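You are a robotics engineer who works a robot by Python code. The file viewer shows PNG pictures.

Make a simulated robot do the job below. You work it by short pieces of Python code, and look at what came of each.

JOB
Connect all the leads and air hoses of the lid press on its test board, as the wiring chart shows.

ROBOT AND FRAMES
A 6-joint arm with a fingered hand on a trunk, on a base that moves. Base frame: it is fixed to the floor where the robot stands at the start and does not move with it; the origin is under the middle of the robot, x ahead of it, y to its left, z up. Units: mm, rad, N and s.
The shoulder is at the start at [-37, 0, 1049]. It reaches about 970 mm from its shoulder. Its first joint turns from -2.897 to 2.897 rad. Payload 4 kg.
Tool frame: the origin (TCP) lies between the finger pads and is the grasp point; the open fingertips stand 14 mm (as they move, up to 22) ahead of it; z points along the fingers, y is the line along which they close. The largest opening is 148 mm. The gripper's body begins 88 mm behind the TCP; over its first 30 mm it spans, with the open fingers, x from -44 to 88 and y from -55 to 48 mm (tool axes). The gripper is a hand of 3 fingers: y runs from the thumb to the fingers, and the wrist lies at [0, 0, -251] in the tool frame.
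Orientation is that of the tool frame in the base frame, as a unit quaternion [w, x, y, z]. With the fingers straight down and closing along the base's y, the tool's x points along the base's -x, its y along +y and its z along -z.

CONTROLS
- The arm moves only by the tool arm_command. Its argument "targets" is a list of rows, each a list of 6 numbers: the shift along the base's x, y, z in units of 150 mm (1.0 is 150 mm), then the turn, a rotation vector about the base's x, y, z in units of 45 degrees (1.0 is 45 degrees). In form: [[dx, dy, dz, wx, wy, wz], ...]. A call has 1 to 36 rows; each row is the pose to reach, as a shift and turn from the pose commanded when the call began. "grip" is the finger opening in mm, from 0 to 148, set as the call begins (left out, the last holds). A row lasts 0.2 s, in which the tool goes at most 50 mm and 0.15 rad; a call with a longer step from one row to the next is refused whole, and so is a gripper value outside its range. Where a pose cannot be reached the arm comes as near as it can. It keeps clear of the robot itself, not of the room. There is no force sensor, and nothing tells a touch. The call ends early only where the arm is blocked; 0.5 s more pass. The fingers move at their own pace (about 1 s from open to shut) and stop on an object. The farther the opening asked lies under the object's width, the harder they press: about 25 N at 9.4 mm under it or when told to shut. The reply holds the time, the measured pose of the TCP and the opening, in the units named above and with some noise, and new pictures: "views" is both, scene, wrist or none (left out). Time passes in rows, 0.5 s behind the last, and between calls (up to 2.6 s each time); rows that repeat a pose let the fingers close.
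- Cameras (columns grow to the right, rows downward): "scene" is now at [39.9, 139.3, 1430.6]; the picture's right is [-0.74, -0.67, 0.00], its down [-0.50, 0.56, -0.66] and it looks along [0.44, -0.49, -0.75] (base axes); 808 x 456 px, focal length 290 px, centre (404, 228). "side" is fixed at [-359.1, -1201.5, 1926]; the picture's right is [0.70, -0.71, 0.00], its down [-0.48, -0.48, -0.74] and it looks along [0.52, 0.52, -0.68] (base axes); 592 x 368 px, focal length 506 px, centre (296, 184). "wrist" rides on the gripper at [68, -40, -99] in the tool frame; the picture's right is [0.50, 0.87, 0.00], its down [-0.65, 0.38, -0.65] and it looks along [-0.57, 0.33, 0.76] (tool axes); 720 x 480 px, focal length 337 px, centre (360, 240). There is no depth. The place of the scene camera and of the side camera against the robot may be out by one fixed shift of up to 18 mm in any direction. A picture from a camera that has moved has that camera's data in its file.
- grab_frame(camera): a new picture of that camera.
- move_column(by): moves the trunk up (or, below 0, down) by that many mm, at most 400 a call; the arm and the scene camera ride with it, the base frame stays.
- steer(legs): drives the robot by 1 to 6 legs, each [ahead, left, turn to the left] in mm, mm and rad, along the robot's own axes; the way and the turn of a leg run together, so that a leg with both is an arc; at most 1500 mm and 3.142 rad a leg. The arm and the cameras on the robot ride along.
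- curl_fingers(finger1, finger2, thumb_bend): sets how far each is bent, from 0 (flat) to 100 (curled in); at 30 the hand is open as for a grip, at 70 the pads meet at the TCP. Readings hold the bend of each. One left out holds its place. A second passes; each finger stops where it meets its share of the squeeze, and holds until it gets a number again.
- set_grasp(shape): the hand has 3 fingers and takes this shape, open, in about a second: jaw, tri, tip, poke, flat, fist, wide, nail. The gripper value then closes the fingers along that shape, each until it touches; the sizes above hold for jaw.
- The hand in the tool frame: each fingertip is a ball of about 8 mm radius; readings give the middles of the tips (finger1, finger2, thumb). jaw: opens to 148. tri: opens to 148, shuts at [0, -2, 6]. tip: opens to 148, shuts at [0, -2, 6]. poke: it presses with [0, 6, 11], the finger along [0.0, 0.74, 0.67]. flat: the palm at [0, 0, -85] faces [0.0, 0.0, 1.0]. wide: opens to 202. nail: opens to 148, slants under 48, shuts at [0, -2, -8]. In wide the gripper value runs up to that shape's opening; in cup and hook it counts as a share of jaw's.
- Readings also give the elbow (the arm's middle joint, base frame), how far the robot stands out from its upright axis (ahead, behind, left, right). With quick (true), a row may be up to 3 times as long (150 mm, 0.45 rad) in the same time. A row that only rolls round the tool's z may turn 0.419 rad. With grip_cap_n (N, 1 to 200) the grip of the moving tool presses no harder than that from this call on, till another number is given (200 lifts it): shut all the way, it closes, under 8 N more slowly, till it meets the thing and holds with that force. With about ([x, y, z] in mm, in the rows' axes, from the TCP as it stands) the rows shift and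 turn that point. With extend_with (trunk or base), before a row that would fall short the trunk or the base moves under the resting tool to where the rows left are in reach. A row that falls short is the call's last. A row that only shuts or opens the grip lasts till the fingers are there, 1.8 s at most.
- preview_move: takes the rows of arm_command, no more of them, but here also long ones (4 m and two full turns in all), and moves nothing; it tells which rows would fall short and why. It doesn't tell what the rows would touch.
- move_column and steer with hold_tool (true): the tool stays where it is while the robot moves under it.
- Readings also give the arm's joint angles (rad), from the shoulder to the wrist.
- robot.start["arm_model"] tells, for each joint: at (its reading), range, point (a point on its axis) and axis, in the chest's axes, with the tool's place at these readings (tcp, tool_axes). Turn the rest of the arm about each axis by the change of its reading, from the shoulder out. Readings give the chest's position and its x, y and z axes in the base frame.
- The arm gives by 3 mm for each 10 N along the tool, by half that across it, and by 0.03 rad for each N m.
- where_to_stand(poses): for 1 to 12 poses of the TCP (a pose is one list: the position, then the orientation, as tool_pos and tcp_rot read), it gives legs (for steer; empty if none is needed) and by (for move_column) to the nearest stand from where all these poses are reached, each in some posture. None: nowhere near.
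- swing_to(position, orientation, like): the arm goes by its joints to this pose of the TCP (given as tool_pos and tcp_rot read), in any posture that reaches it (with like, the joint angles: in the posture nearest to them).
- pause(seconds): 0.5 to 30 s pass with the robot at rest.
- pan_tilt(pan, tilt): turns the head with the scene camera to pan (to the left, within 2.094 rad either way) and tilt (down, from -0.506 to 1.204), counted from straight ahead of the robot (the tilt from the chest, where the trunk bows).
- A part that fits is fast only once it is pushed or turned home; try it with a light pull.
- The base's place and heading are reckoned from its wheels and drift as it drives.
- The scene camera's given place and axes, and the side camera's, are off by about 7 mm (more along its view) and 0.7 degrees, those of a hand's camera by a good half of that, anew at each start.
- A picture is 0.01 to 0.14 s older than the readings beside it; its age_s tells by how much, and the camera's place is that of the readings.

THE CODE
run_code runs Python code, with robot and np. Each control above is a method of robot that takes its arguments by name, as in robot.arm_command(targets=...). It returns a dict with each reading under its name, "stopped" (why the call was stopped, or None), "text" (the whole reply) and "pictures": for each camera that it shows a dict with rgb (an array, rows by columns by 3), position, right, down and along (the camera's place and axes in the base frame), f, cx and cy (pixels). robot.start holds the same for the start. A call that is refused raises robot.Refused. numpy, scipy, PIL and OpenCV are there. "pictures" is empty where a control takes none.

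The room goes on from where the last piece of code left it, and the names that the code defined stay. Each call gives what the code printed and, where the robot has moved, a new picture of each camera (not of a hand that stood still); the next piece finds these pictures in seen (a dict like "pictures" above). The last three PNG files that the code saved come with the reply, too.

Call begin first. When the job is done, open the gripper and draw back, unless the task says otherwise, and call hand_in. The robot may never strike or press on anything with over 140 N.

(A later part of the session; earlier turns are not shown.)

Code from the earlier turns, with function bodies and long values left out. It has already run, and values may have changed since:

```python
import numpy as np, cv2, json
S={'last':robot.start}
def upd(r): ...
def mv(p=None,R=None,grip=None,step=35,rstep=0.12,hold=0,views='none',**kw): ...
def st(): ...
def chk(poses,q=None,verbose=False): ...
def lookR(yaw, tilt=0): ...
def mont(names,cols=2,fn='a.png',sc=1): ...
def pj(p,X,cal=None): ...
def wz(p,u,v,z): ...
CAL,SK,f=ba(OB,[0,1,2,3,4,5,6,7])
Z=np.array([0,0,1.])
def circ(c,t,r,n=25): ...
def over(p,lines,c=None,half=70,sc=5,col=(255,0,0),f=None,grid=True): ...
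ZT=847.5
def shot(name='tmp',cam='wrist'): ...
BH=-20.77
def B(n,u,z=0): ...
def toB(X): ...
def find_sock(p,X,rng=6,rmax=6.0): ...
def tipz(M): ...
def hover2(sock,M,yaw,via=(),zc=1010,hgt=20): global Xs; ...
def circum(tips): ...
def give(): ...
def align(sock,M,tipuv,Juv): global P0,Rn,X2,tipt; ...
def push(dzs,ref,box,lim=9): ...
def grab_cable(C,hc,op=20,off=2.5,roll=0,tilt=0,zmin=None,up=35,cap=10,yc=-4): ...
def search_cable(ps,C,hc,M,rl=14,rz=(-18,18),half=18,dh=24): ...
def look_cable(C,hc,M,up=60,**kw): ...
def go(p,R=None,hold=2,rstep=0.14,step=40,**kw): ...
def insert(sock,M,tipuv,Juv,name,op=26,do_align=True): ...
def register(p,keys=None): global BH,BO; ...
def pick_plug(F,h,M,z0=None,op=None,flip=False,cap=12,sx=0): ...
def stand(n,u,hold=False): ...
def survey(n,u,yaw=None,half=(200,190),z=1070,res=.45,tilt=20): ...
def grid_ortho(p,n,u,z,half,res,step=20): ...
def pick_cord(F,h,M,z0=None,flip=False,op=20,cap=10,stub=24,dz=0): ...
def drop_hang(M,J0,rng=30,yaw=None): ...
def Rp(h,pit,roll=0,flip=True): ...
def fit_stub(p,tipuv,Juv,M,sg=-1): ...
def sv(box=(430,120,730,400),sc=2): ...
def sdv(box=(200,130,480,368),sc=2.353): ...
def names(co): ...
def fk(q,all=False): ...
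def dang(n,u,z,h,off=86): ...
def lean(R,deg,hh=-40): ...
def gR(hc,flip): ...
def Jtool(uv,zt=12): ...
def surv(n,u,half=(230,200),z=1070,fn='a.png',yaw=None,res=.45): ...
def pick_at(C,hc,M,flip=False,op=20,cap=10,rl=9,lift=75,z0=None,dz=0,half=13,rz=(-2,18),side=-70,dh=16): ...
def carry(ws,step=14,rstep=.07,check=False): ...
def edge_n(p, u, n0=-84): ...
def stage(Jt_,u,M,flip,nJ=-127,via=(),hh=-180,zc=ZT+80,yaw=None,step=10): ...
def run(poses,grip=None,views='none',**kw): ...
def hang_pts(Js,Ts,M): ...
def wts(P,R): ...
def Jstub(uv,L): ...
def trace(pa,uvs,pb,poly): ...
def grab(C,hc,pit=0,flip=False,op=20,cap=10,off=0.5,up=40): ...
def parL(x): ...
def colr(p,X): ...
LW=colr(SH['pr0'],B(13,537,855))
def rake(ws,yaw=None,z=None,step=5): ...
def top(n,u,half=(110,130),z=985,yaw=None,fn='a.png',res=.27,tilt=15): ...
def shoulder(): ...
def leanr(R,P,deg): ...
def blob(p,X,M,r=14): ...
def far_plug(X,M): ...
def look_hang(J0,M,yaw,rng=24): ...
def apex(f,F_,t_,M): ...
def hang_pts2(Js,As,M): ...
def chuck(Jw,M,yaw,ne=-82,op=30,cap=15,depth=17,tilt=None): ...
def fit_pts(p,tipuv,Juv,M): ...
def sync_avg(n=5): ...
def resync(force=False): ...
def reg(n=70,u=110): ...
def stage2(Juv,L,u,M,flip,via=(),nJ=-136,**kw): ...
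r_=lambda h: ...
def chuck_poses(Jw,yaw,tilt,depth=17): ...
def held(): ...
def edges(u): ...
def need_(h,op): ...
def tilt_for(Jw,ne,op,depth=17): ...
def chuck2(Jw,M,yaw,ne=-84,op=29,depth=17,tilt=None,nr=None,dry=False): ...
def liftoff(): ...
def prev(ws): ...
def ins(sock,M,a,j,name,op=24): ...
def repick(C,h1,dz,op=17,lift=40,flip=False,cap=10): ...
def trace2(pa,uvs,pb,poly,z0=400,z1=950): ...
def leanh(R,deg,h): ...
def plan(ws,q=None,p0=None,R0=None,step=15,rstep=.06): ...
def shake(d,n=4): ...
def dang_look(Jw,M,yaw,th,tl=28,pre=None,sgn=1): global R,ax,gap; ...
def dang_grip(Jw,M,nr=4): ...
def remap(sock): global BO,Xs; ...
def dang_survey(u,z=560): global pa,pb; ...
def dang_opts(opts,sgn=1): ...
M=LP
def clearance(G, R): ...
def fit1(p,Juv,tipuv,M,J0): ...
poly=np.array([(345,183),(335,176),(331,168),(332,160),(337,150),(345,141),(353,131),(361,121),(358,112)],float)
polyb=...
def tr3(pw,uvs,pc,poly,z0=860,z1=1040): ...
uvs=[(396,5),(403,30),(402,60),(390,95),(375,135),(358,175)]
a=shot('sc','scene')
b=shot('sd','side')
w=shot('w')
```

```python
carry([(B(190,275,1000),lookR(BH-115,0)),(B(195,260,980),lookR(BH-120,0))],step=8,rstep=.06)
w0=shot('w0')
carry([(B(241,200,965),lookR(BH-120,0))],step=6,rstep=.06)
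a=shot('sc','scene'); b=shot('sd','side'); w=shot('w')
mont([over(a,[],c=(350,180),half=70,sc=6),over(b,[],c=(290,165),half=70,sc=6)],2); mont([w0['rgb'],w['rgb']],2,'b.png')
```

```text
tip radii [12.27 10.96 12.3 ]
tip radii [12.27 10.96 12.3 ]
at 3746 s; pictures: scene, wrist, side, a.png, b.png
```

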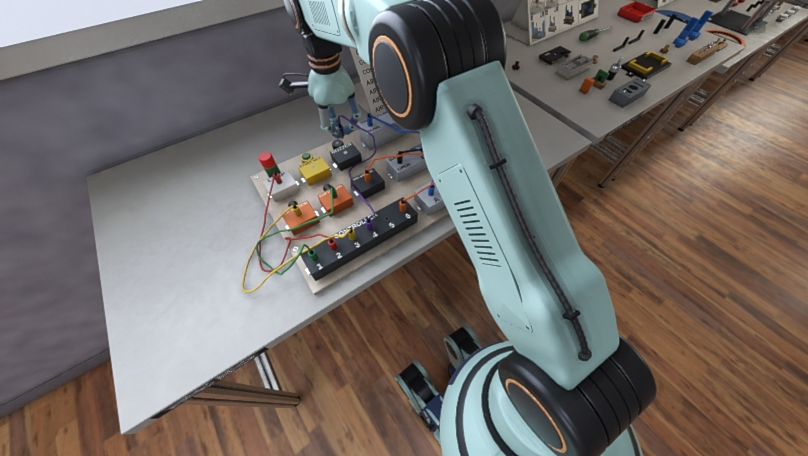

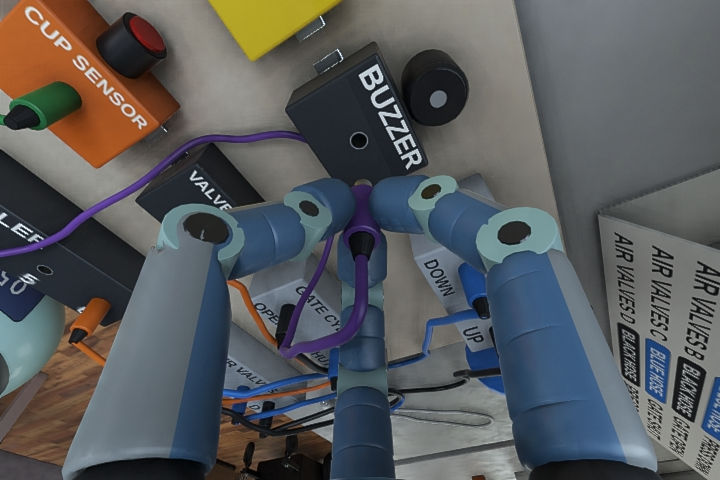

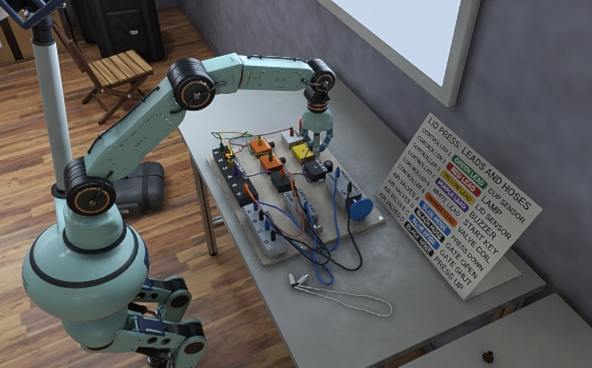

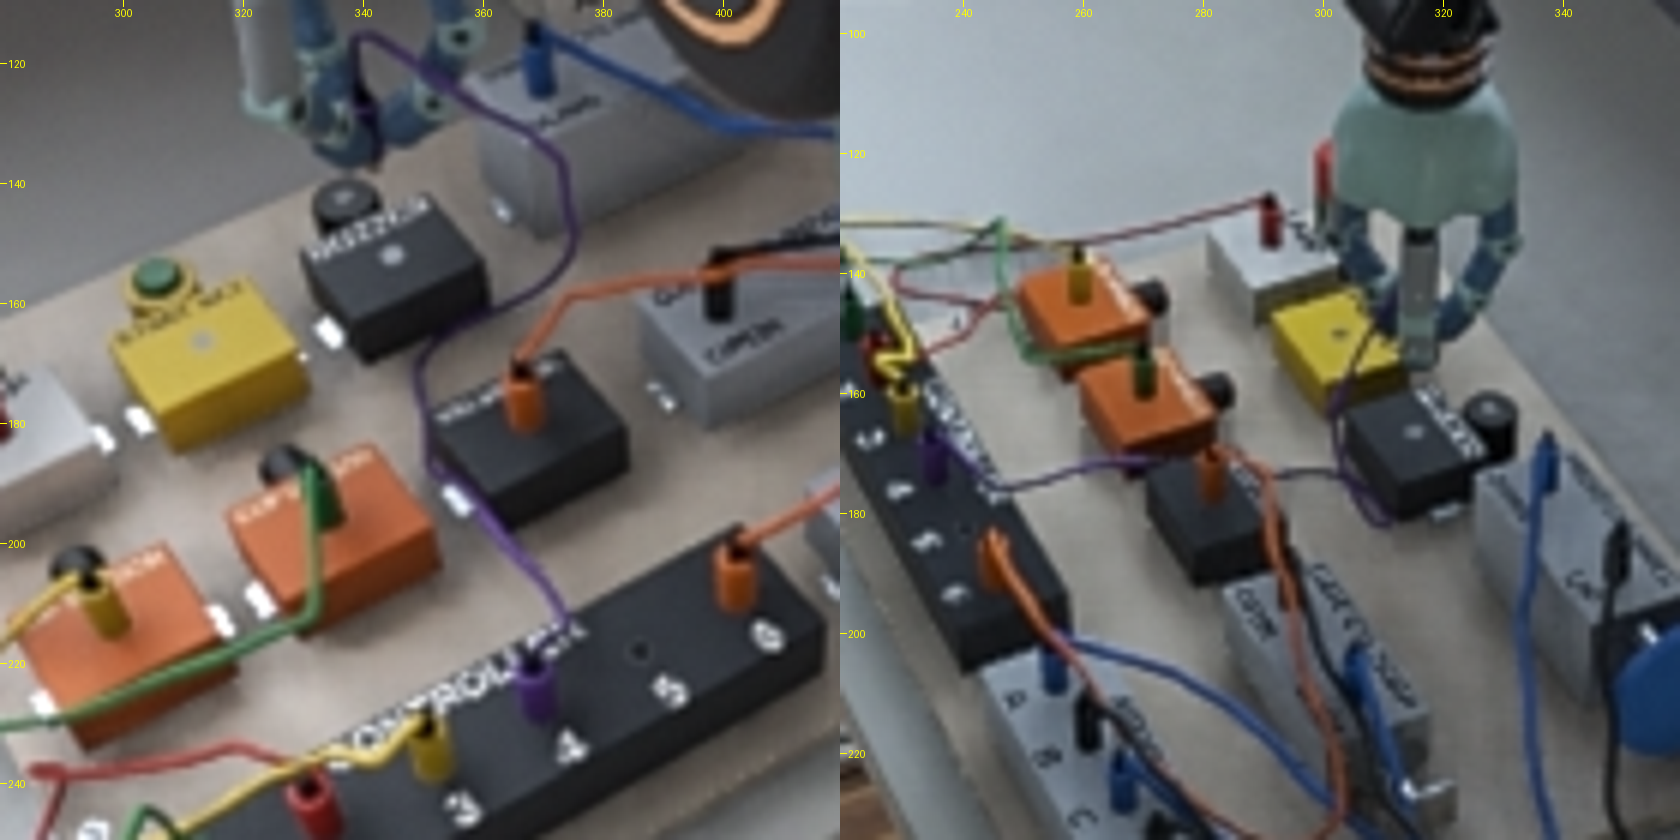

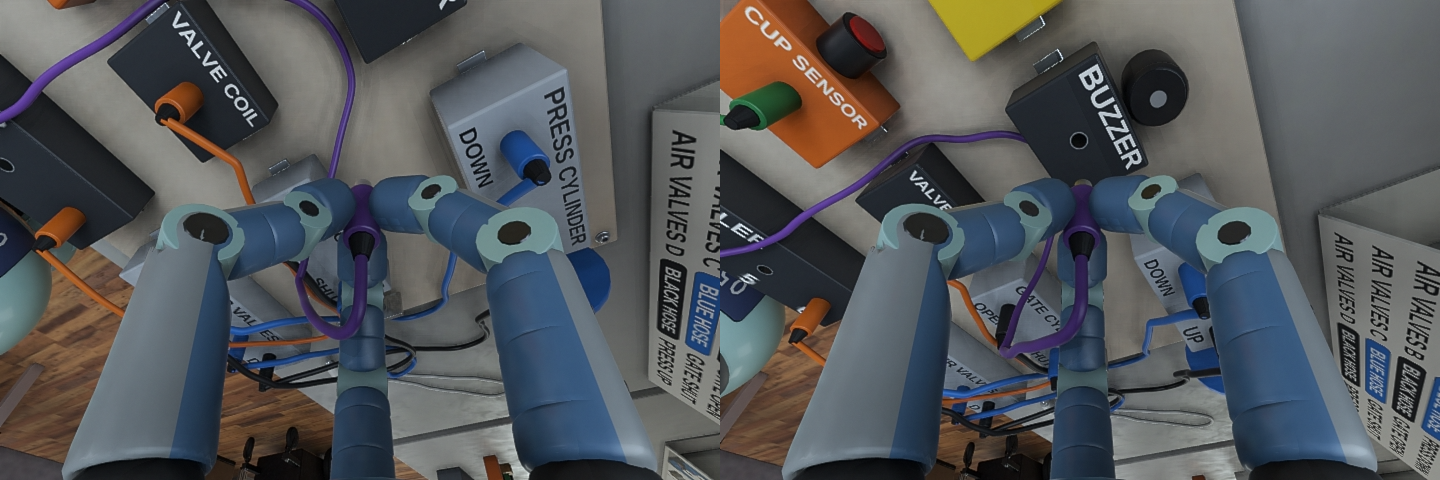

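```python
mv(SK['buz']+Z*(tipz(M)+20),lookR(BH-120,0),step=5,hold=4); sync_avg(3); p=shot('ch1'); Xs,sc_=find_sock(p,SK['buz']); print(Xs-SK['buz'],sc_,S['last']['fingertips'])
mont([over(p,[circ(Xs,Z,5.5)],c=(362,207),half=62,sc=7)],1)
```

```text
sync [-0.83 -0.92  2.  ] [-0.12  0.11  0.03]
[-2.1 -1.9  0. ] 73.24752044677734 [[10.7, 6.0, 3.7], [-9.3, 5.8, 4.3], [-0.1, -12.3, 3.9]]
at 3749 s; pictures: scene, wrist, side, a.png
```

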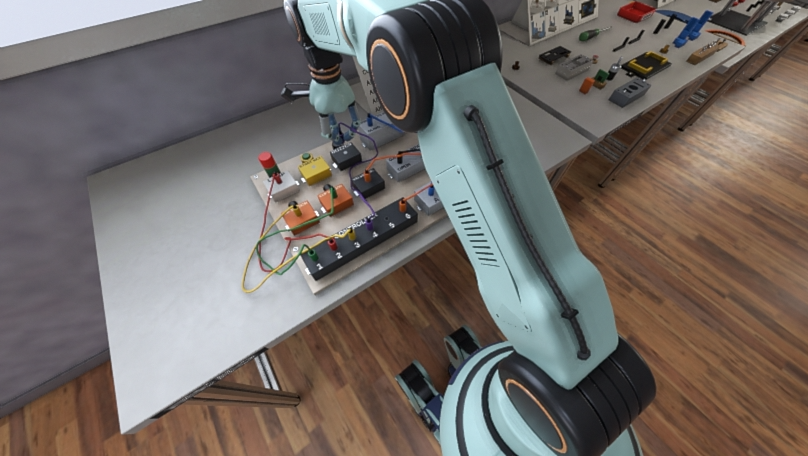

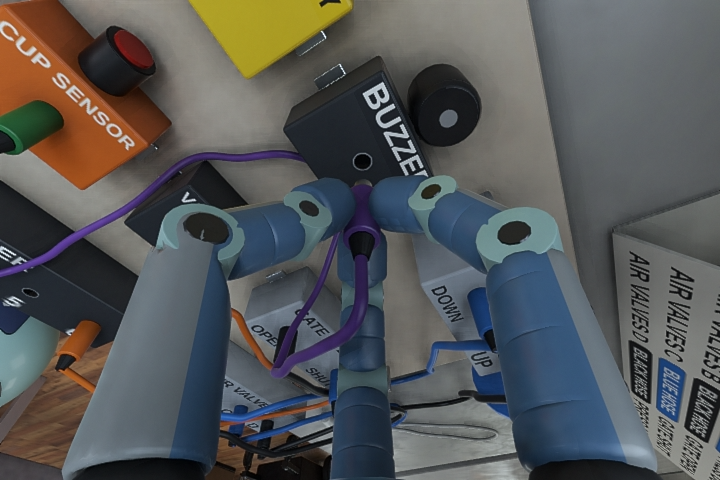

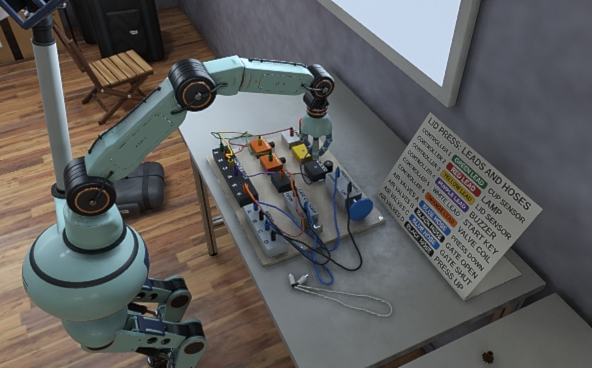

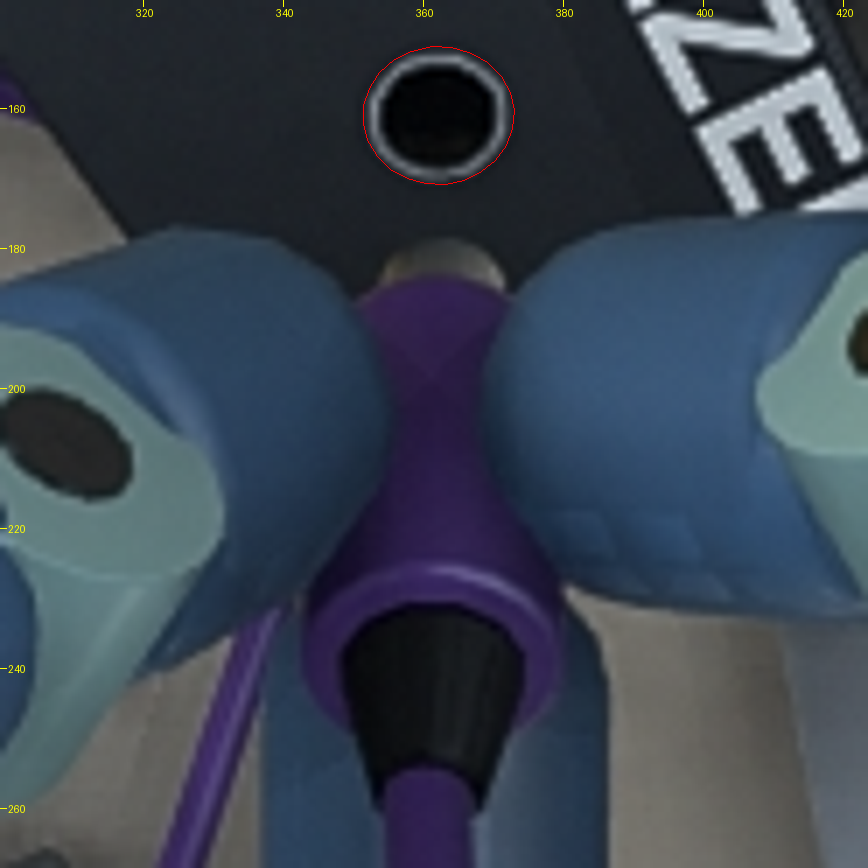

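```python
ins('buz',M,(361.9,183.9),(360.9,258.6),'purple',op=24)
```

```text
chuck [ 0.42 -1.12 13.2   0.17  2.47] c0 [ 0.76 -0.47] tip [ 1.46 -1.19 31.48] cost 0.3
again [-1.3 -0.7  0. ] 43
-1:-0.9/0.1 -4:-1.9/2.1 -7:-4.0/3.0 -10:-5.2/4.8 -13:-8.2/4.8 -16:-9.2/6.8 cone [-0.   2.7] centre [ 0.28 -0.72]
pull: give -2.7 cone [-0.3  0.6]
seated face vs socket [ 0.31 -0.09  0.42]
{'A': 'blue1', 'down': 'blue1', 'C': 'blue2', 'shut': 'blue2', 'up': 'black1', 'D': 'black1', 'open': 'black2', 'B': 'black2', 'lamp': 'red', 'c2': 'red', 'c1': 'green', 'cup': 'green', 'lid': 'yellow', 'c3': 'yellow', 'c6': 'orange', 'coil': 'orange', 'c4': 'purple', 'buz': 'purple'}
at 3766 s; pictures: scene, wrist, side, b.png, a.png
```

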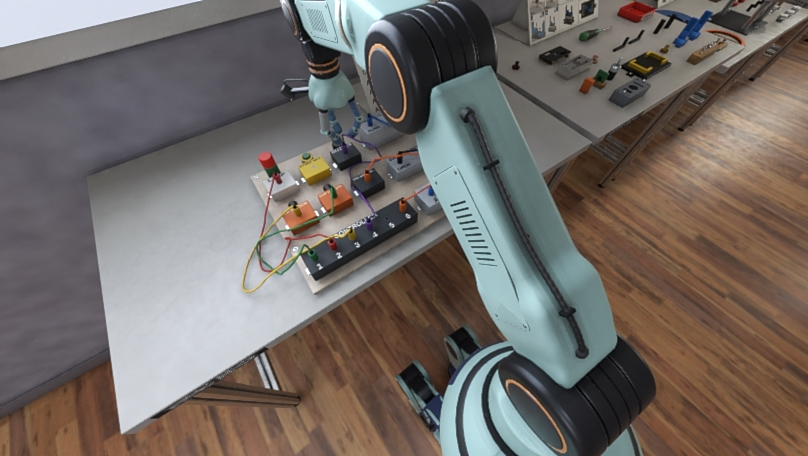

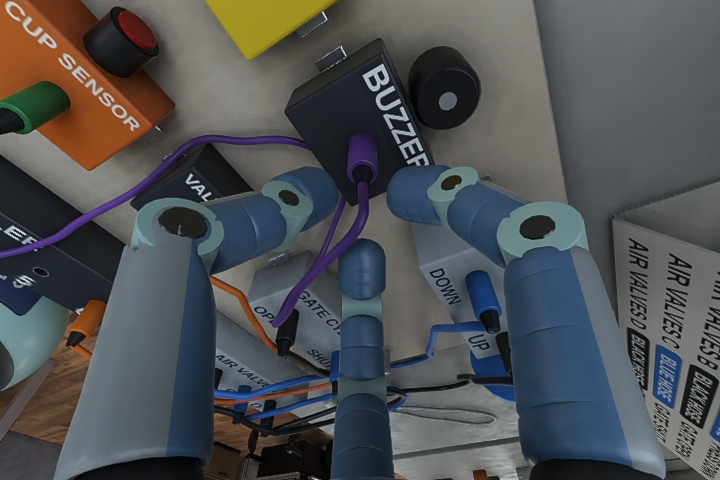

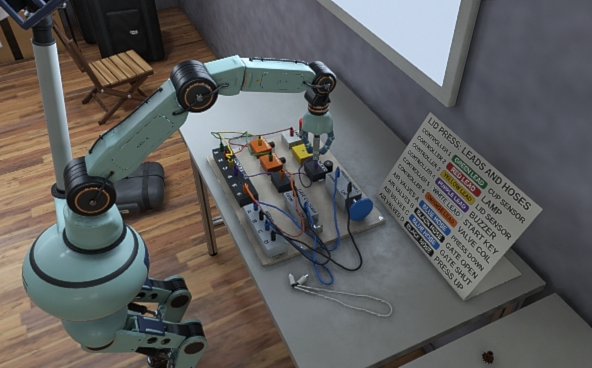

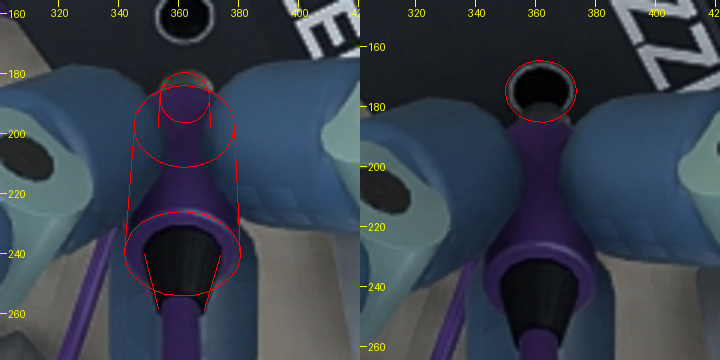

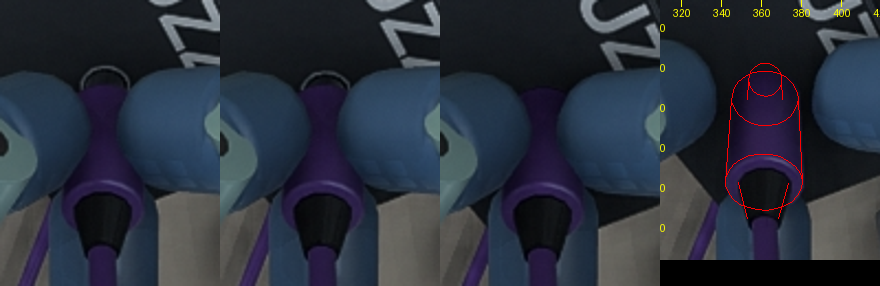

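```python
mv(S['p']+Z*30,grip=36,step=6,hold=1); mv(np.r_[S['p'][:2],1050],step=15,hold=2)
go(B(60,230,1080),lookR(BH,0),grip=80)
upd(robot.pan_tilt(pan=-0.9,tilt=1.0))
stand(-420,450)
surv(70,620,half=(190,190),z=1070,res=.4)
```

```text
stand [-418.38  452.21    0.  ] -0.387
t 3780.0 pos [ 181.6 -726.  1068.5] err [-1.44 -0.78 -1.5 ] rerr [ 0.02 -0.28  0.04] g 147.9 q [0.297, 0.48, 0.0, 1.077, -0.052, 1.742, -1.365]
at 3780 s; pictures: scene, wrist, side, a.png
```

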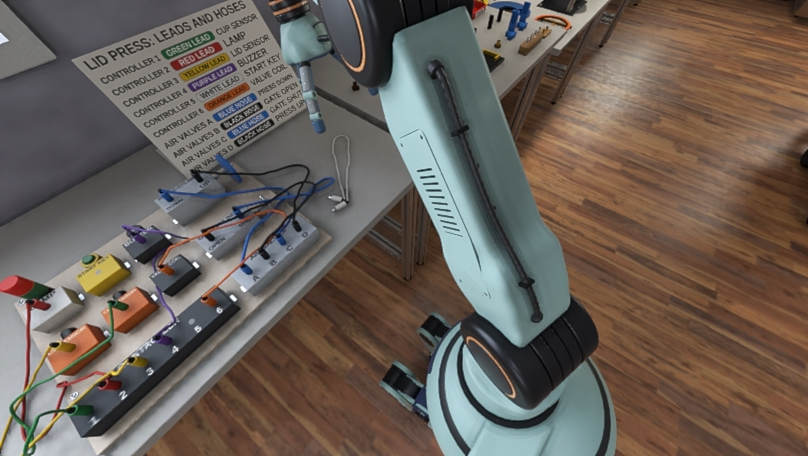

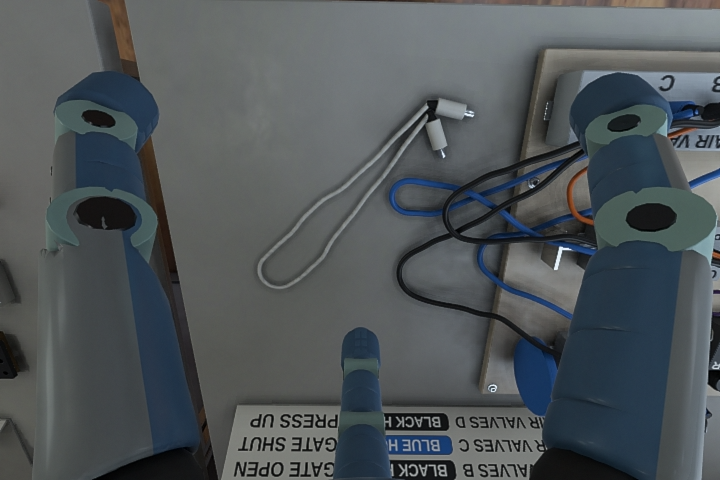

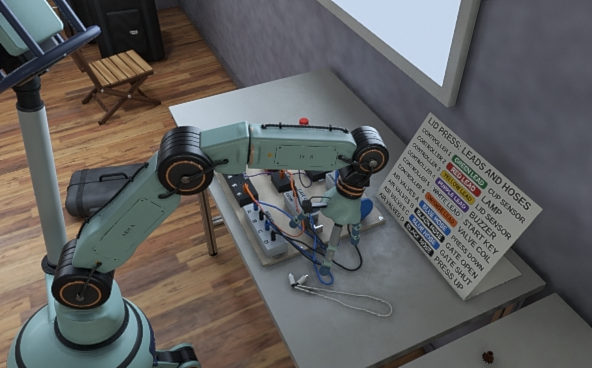

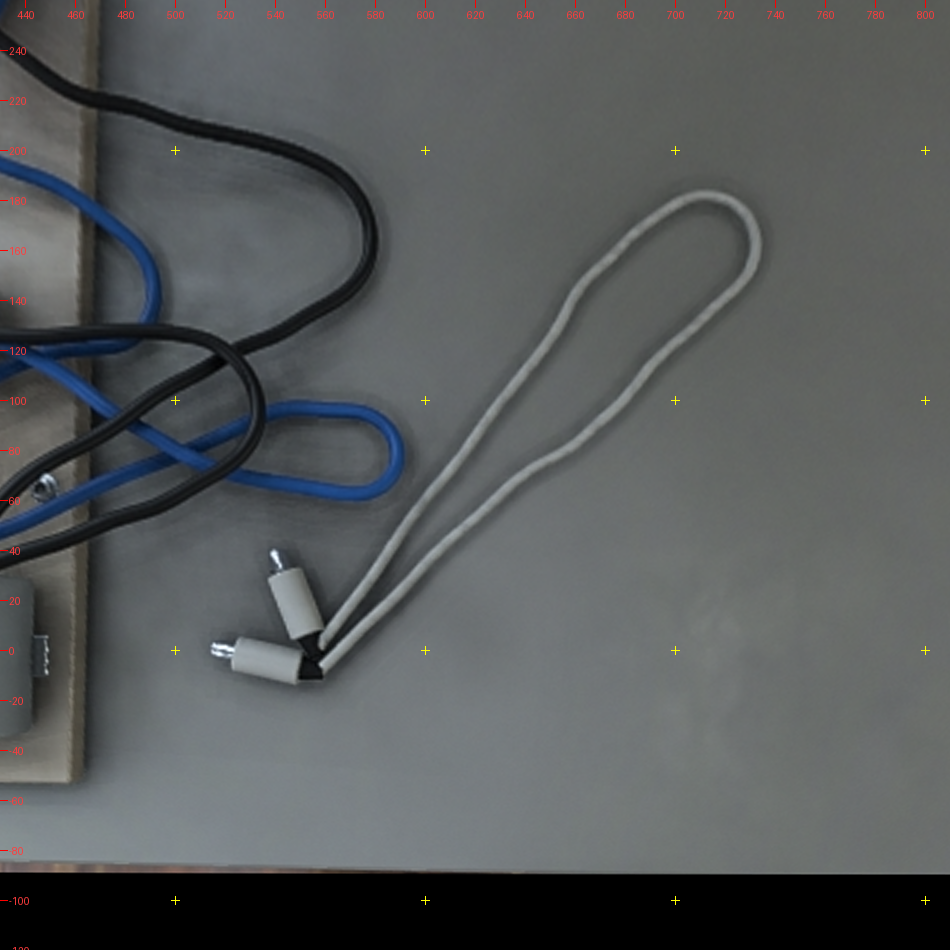

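```python
stand(-390,540); print(ZT)
R=leanh(gR(BH,True),45,BH+175)
print(chk(plan([(B(115,692,1000),gR(BH-46,True)),(B(110,680,1200),gR(BH-20,True)),(B(315,670,1230),R)])))
```

```text
stand [-389.7   535.91    0.  ] -0.392
847.5
(np.float64(0.25405025258359815), np.float64(0.07409205671459063), array([ 0.22,  0.4 ,  0.  ,  0.91,  0.17,  0.88, -1.84]))
at 3782 s; pictures: scene, wrist, side
```

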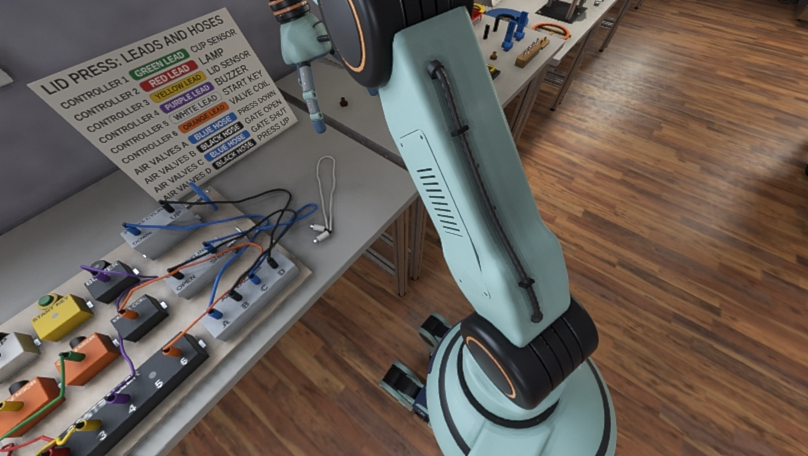

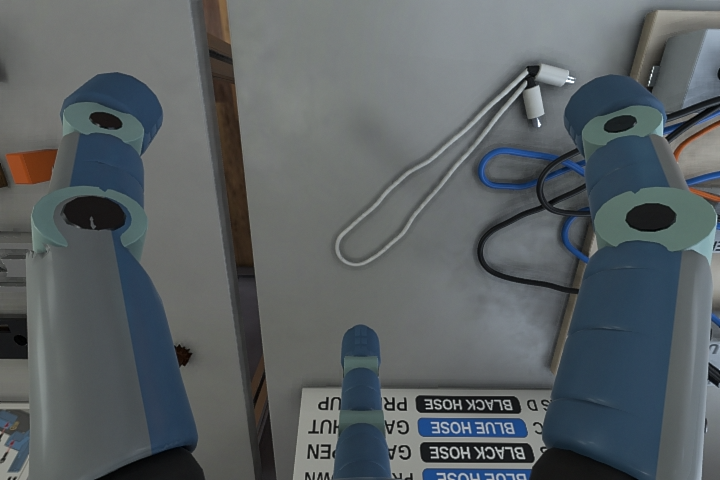

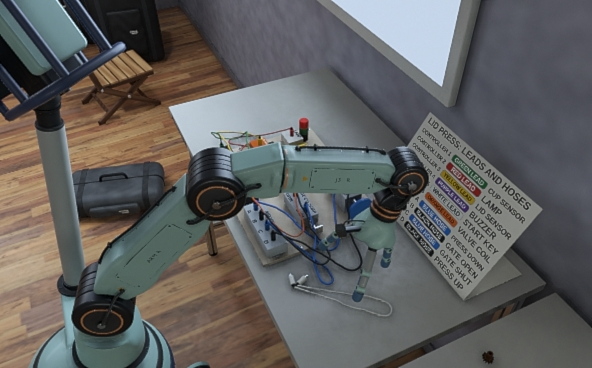

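```python
M=LW
h1=pick_at(B(113,690,851.5),BH-45,M,flip=True,op=17,dz=-2.3,rz=(-2,5),rl=9,lift=50,half=13,dh=16,side=60,cap=20); st()
```

```text
cable [113.  690.  852.5] head-BH -45 slope -10 score 57
[[5.4, 3.2, 7.7], [-5.2, 2.7, 7.1], [-0.5, -4.1, 6.9]]
tip radii [5.05 5.35 4.06]
t 3793.4 pos [ 228.6 -814.2  897.3] err [-0.67  1.16  1.8 ] rerr [-0.1   0.06  0.14] g 0.0 q [0.264, 0.49, 0.0, 1.534, 0.054, 0.942, -1.098]
at 3794 s; pictures: scene, wrist, side, b.png
```

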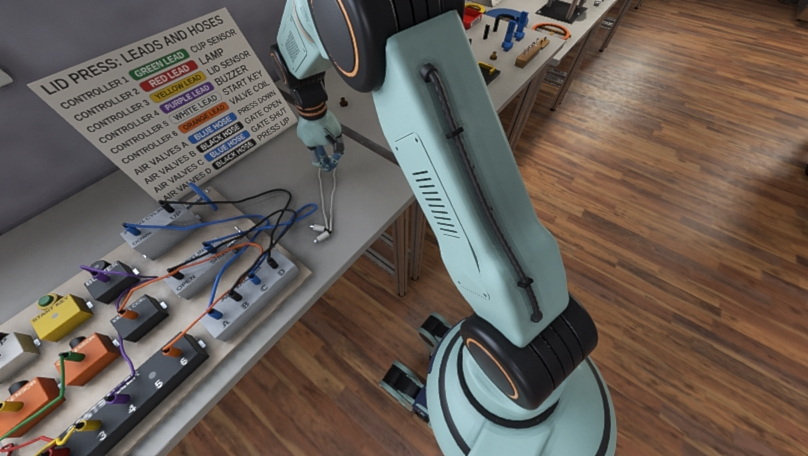

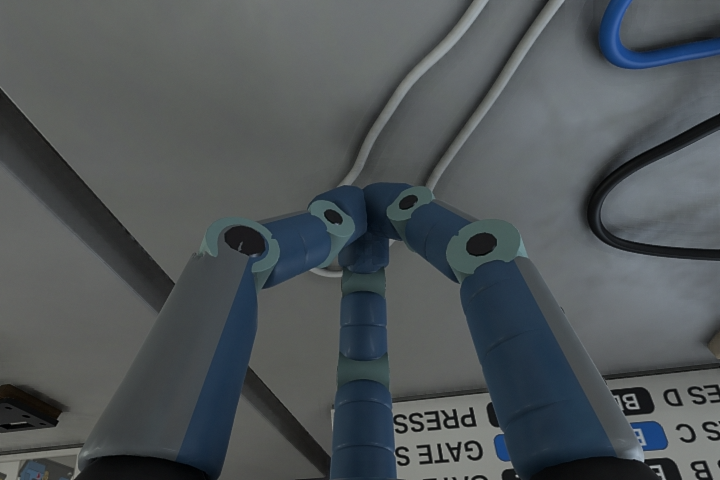

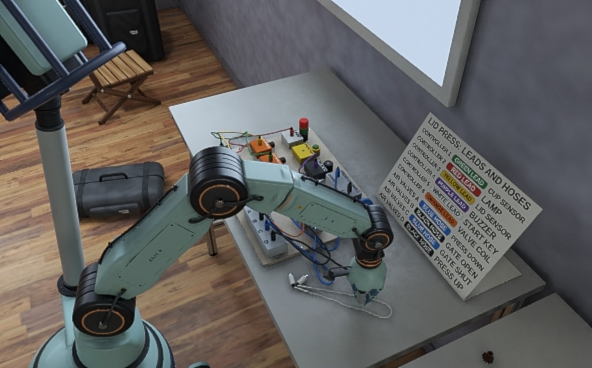

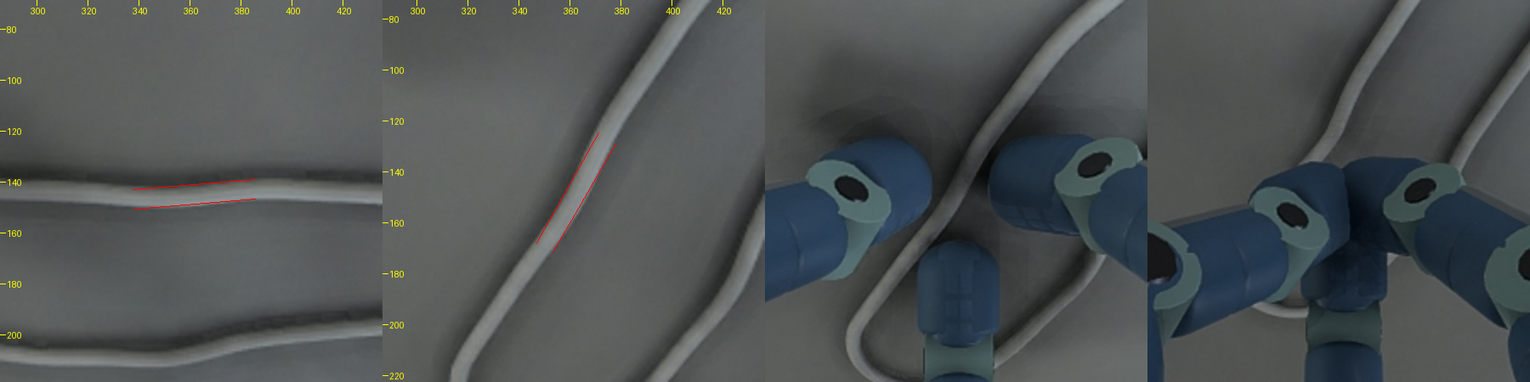

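```python
mv(S['p']+Z*50,grip=148,hold=3)
go(B(70,640,935),lookR(BH+45,0),hold=4); sync_avg(2); pa=shot('k0')
go(B(70,660,935),lookR(BH-135,0),hold=4); sync_avg(2); pb=shot('k2')
mont([pa['rgb'],pb['rgb']],2)
```

```text
sync [0.98 0.46 1.2 ] [-0.13 -0.34  0.13]
sync [-0.75 -0.21 -1.3 ] [-0.35 -0.1  -0.11]
at 3808 s; pictures: scene, wrist, side, a.png
```

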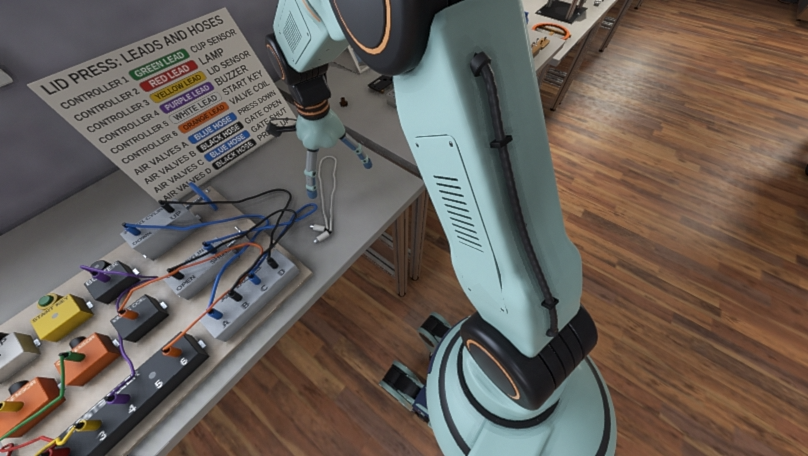

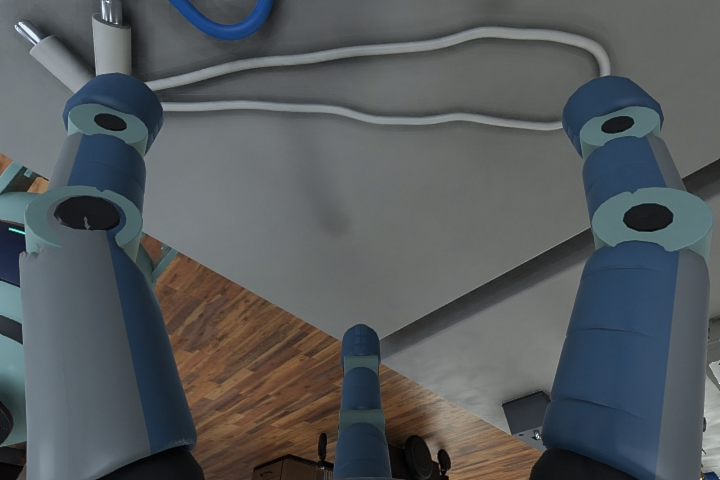

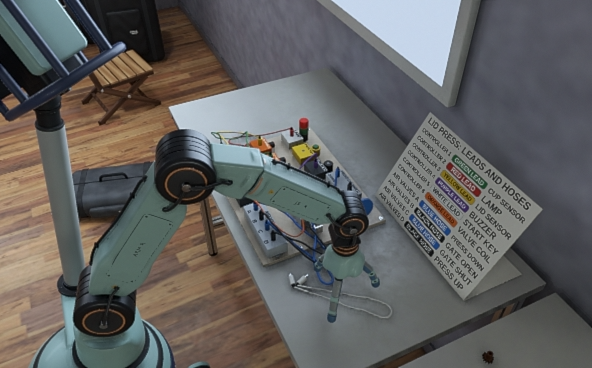

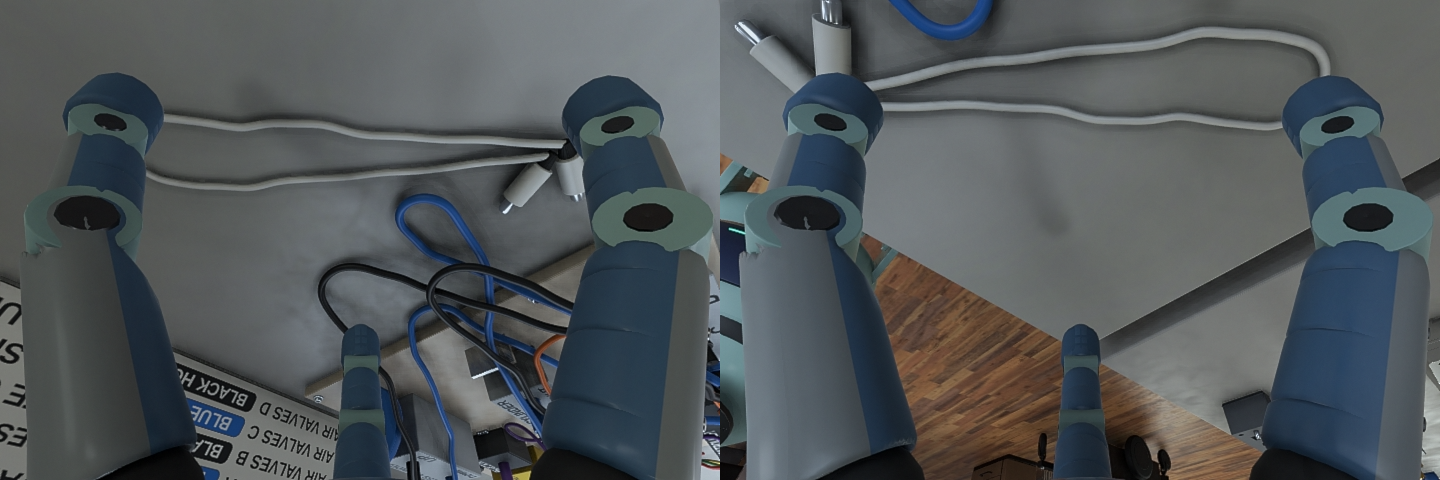

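```python
def ridge(p,poly,w=7):
    poly=np.array(poly,float); g=cv2.GaussianBlur(p['rgb'].mean(2).astype(np.float32),(0,0),.8); out=[]
    for u in np.arange(poly[0,0],poly[-1,0],4):
        v0=np.interp(u,poly[:,0],poly[:,1]); vs=np.arange(v0-w-5,v0+w+5,.25)
        pr=cv2.remap(g,np.full((1,len(vs)),u,np.float32),vs[None].astype(np.float32),cv2.INTER_LINEAR)[0]
        d=np.gradient(pr); i=d.argmax(); j=i+8+d[i+8:i+56].argmin() if i+9<len(d) else i
        out.append((u,(vs[i]+vs[j])/2))
    return np.array(out)
fa=ridge(pa,[(170,119),(240,127),(285,123),(320,125),(360,134),(450,139),(560,145)]); fb=ridge(pb,[(168,107),(240,104),(330,109),(375,119),(420,121),(460,117),(520,124),(558,126)])
ba=ridge(pa,[(155,177),(200,186),(240,188),(290,180),(400,171),(480,164),(545,157)]); bb=ridge(pb,[(155,85),(240,66),(330,55),(430,45),(490,32),(560,37),(590,45)])
def prof(ua,ub):
    out=[]
    for uv in ua[::3]:
        zs=np.arange(843,870,.1); Xs_=np.array([wz(pa,*uv,z) for z in zs]); q=pj(pb,Xs_)
        d=np.abs(q[:,1]-np.interp(q[:,0],ub[:,0],ub[:,1])); k=d.argmin()
        if ub[0,0]<q[k,0]<ub[-1,0]: out.append(toB(Xs_[k]))
    return np.array(out)
Fp=prof(fa,fb); Bp=prof(ba,bb); print(Fp.round(1)); print(Bp.round(1))
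```

```text
[[138.4 720.3 850.6]
 [134.4 715.4 850.4]
 [130.4 710.4 850.5]
 [126.6 705.3 850.5]
 [123.  700.1 850.3]
 [119.1 694.9 850.4]
 [115.  689.9 850. ]
 [109.7 685.6 849.9]
 [104.  681.6 849.9]
 [ 98.8 677.2 849.9]
 [ 94.2 672.3 850.6]
 [ 89.9 667.5 850.1]
 [ 85.3 662.7 850.2]
 [ 81.1 657.5 850.5]
 [ 77.7 651.6 850.4]
 [ 74.4 645.5 850.4]
 [ 70.5 639.8 850.3]
 [ 66.2 634.5 849.8]
 [ 61.6 629.5 850. ]
 [ 57.1 624.5 851.1]
 [ 52.3 619.5 850. ]
 [ 48.3 613.9 851.1]
 [ 43.8 608.7 851.3]
 [ 38.7 603.7 849.9]
 [ 34.1 598.8 850.4]
 [ 29.2 594.3 850.9]
 [ 24.3 589.7 851.1]
 [ 19.7 585.  852. ]
 [ 15.3 580.  852.9]]
[[173.8 697.9 851. ]
 [169.8 692.  850.9]
 [165.4 686.4 850.5]
 [160.4 681.  850. ]
 [155.1 675.3 850.7]
 [150.3 669.7 850.5]
 [145.1 664.4 849.8]
 [138.5 659.9 849.8]
 [131.5 655.8 849.5]
 [124.9 651.4 849.9]
 [119.  646.5 850.3]
 [113.4 641.5 850.3]
 [107.8 636.6 849.8]
 [102.3 631.5 849.8]
 [ 96.5 626.8 850. ]
 [ 90.6 622.1 849.8]
 [ 84.7 617.6 850.6]
 [ 78.8 613.1 849.9]
 [ 73.4 608.2 850.7]
 [ 68.1 603.4 851.4]
 [ 62.5 598.6 851. ]
 [ 56.9 594.1 851.1]
 [ 50.9 589.9 850.1]
 [ 45.  586.  850.5]
 [ 39.1 582.2 850.8]
 [ 33.7 578.6 853. ]
 [ 27.7 574.8 852.2]
 [ 22.5 570.8 853.1]]
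at 3808 s; pictures: none, as the robot has not moved
```

```python
C=B(112.3,687.8,850.1); hc=BH-41
go(C+Z*70,gR(hc,True),grip=40,hold=4); sync_avg(3)
repick(C,hc,dz=-4.5,op=17,lift=35,flip=True,cap=20)
```

```text
sync [-0.55  0.47  0.27] [ 0.28  0.23 -0.2 ]
give [-0.35  0.1   3.74] [[14.3, 7.5, 6.1], [-14.0, 7.4, 5.5], [-0.5, -17.0, 6.0]]
give [ 0.56 -0.35  4.99] [[6.3, 3.1, 8.3], [-6.4, 2.8, 8.3], [-0.4, -5.8, 8.3]]
tip radii [5.78 6.3  4.43]
at 3822 s; pictures: scene, wrist, side, b.png
```

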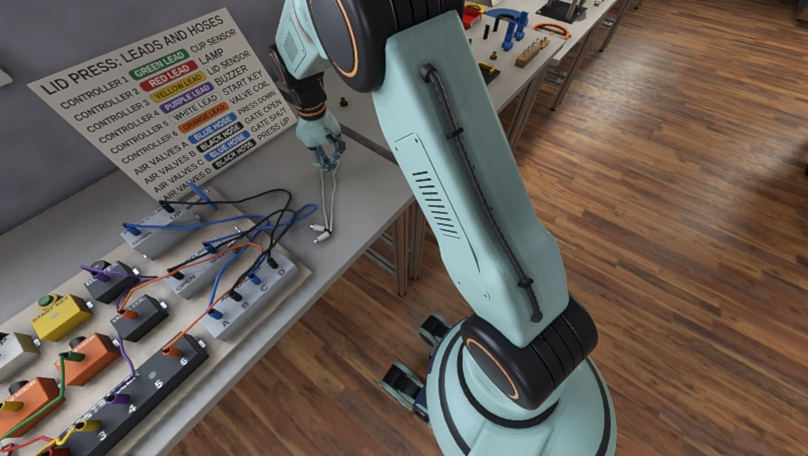

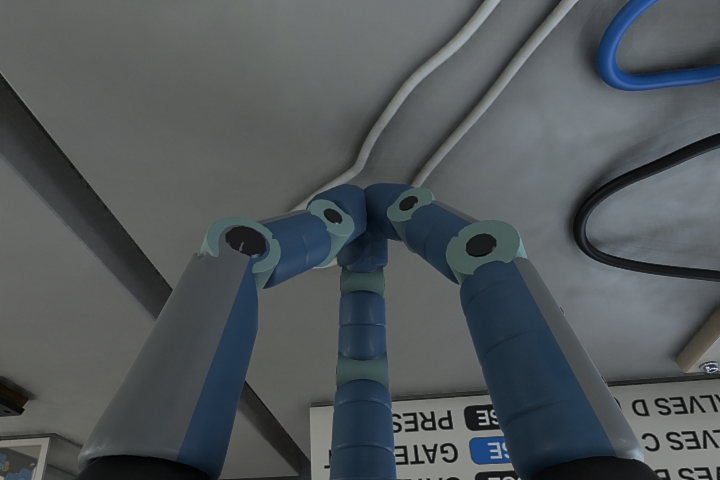

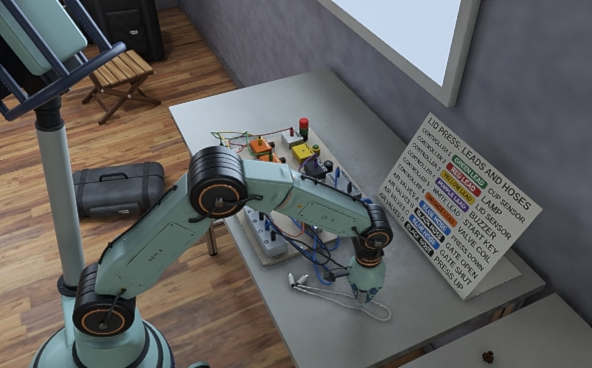

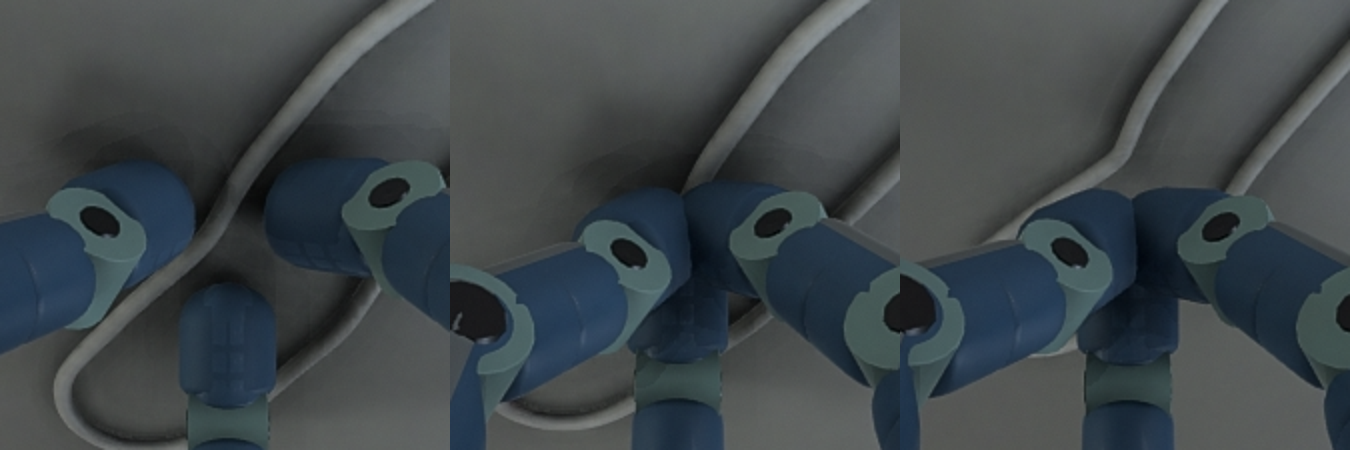

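```python
mv(S['p']+Z*60,grip=148,hold=2)
p=top(70,630,half=(130,130),z=1000,res=.3)
```

```text
at 3826 s; pictures: scene, wrist, side, a.png
```

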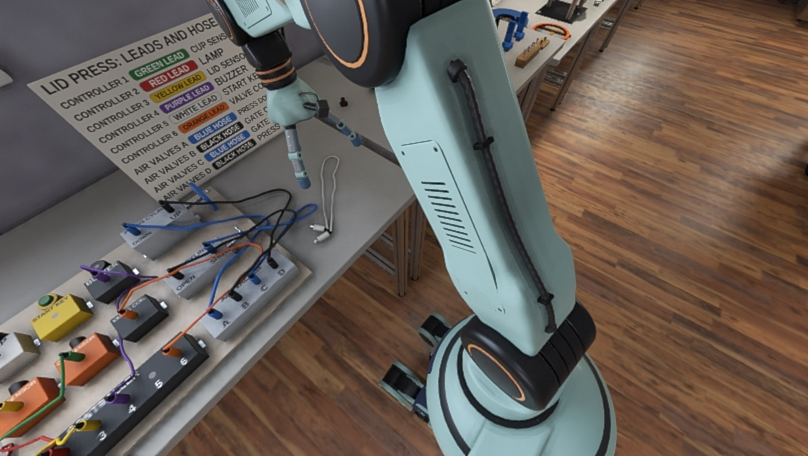

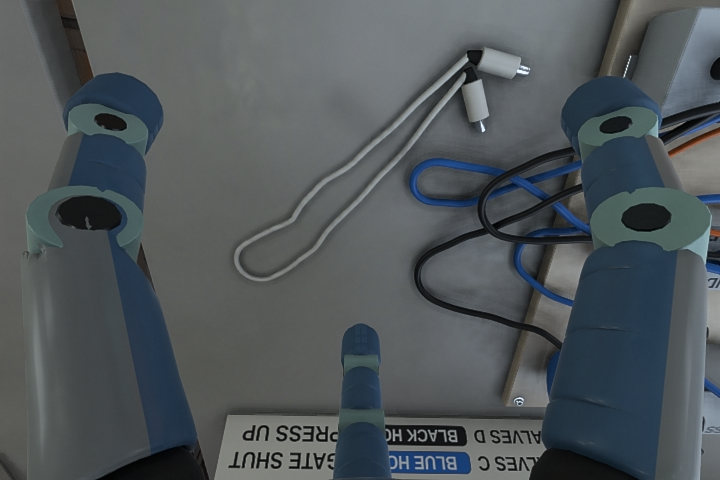

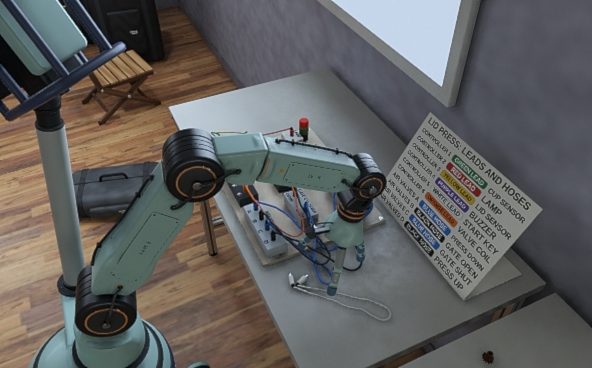

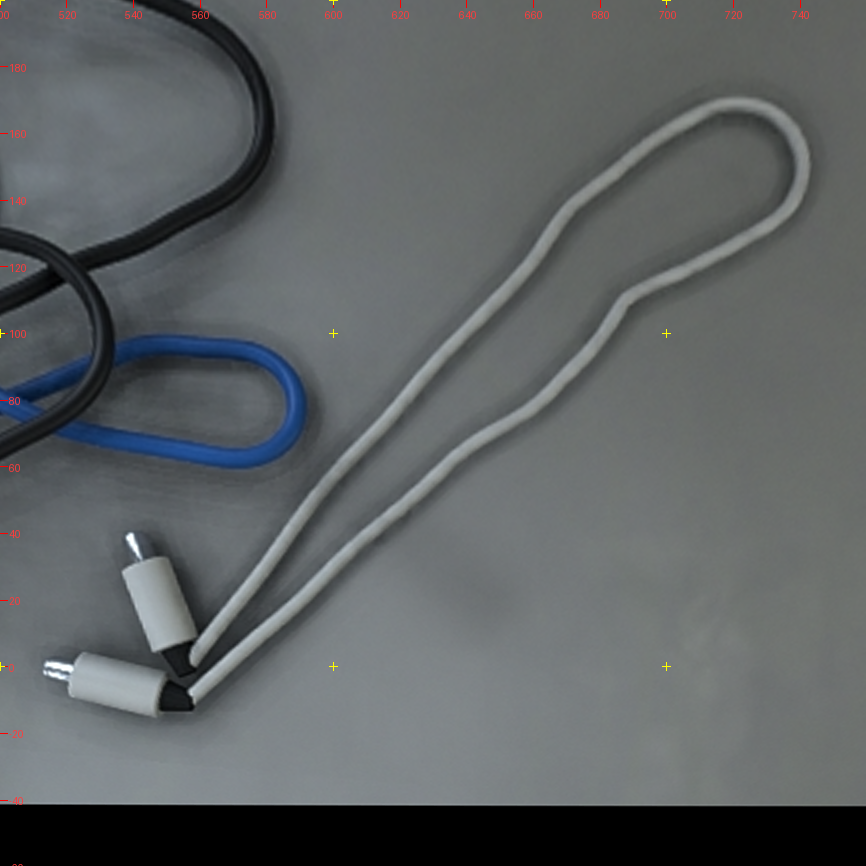

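```python
rake([B(140,705),B(92,675),B(40,632),B(-12,618)],yaw=BH-10,z=865.2,step=5)
mv(S['p']+Z*40,grip=148,hold=2)
p=top(50,620,half=(130,130),z=1000,res=.3)
```

```text
at 3845 s; pictures: scene, wrist, side, a.png
```

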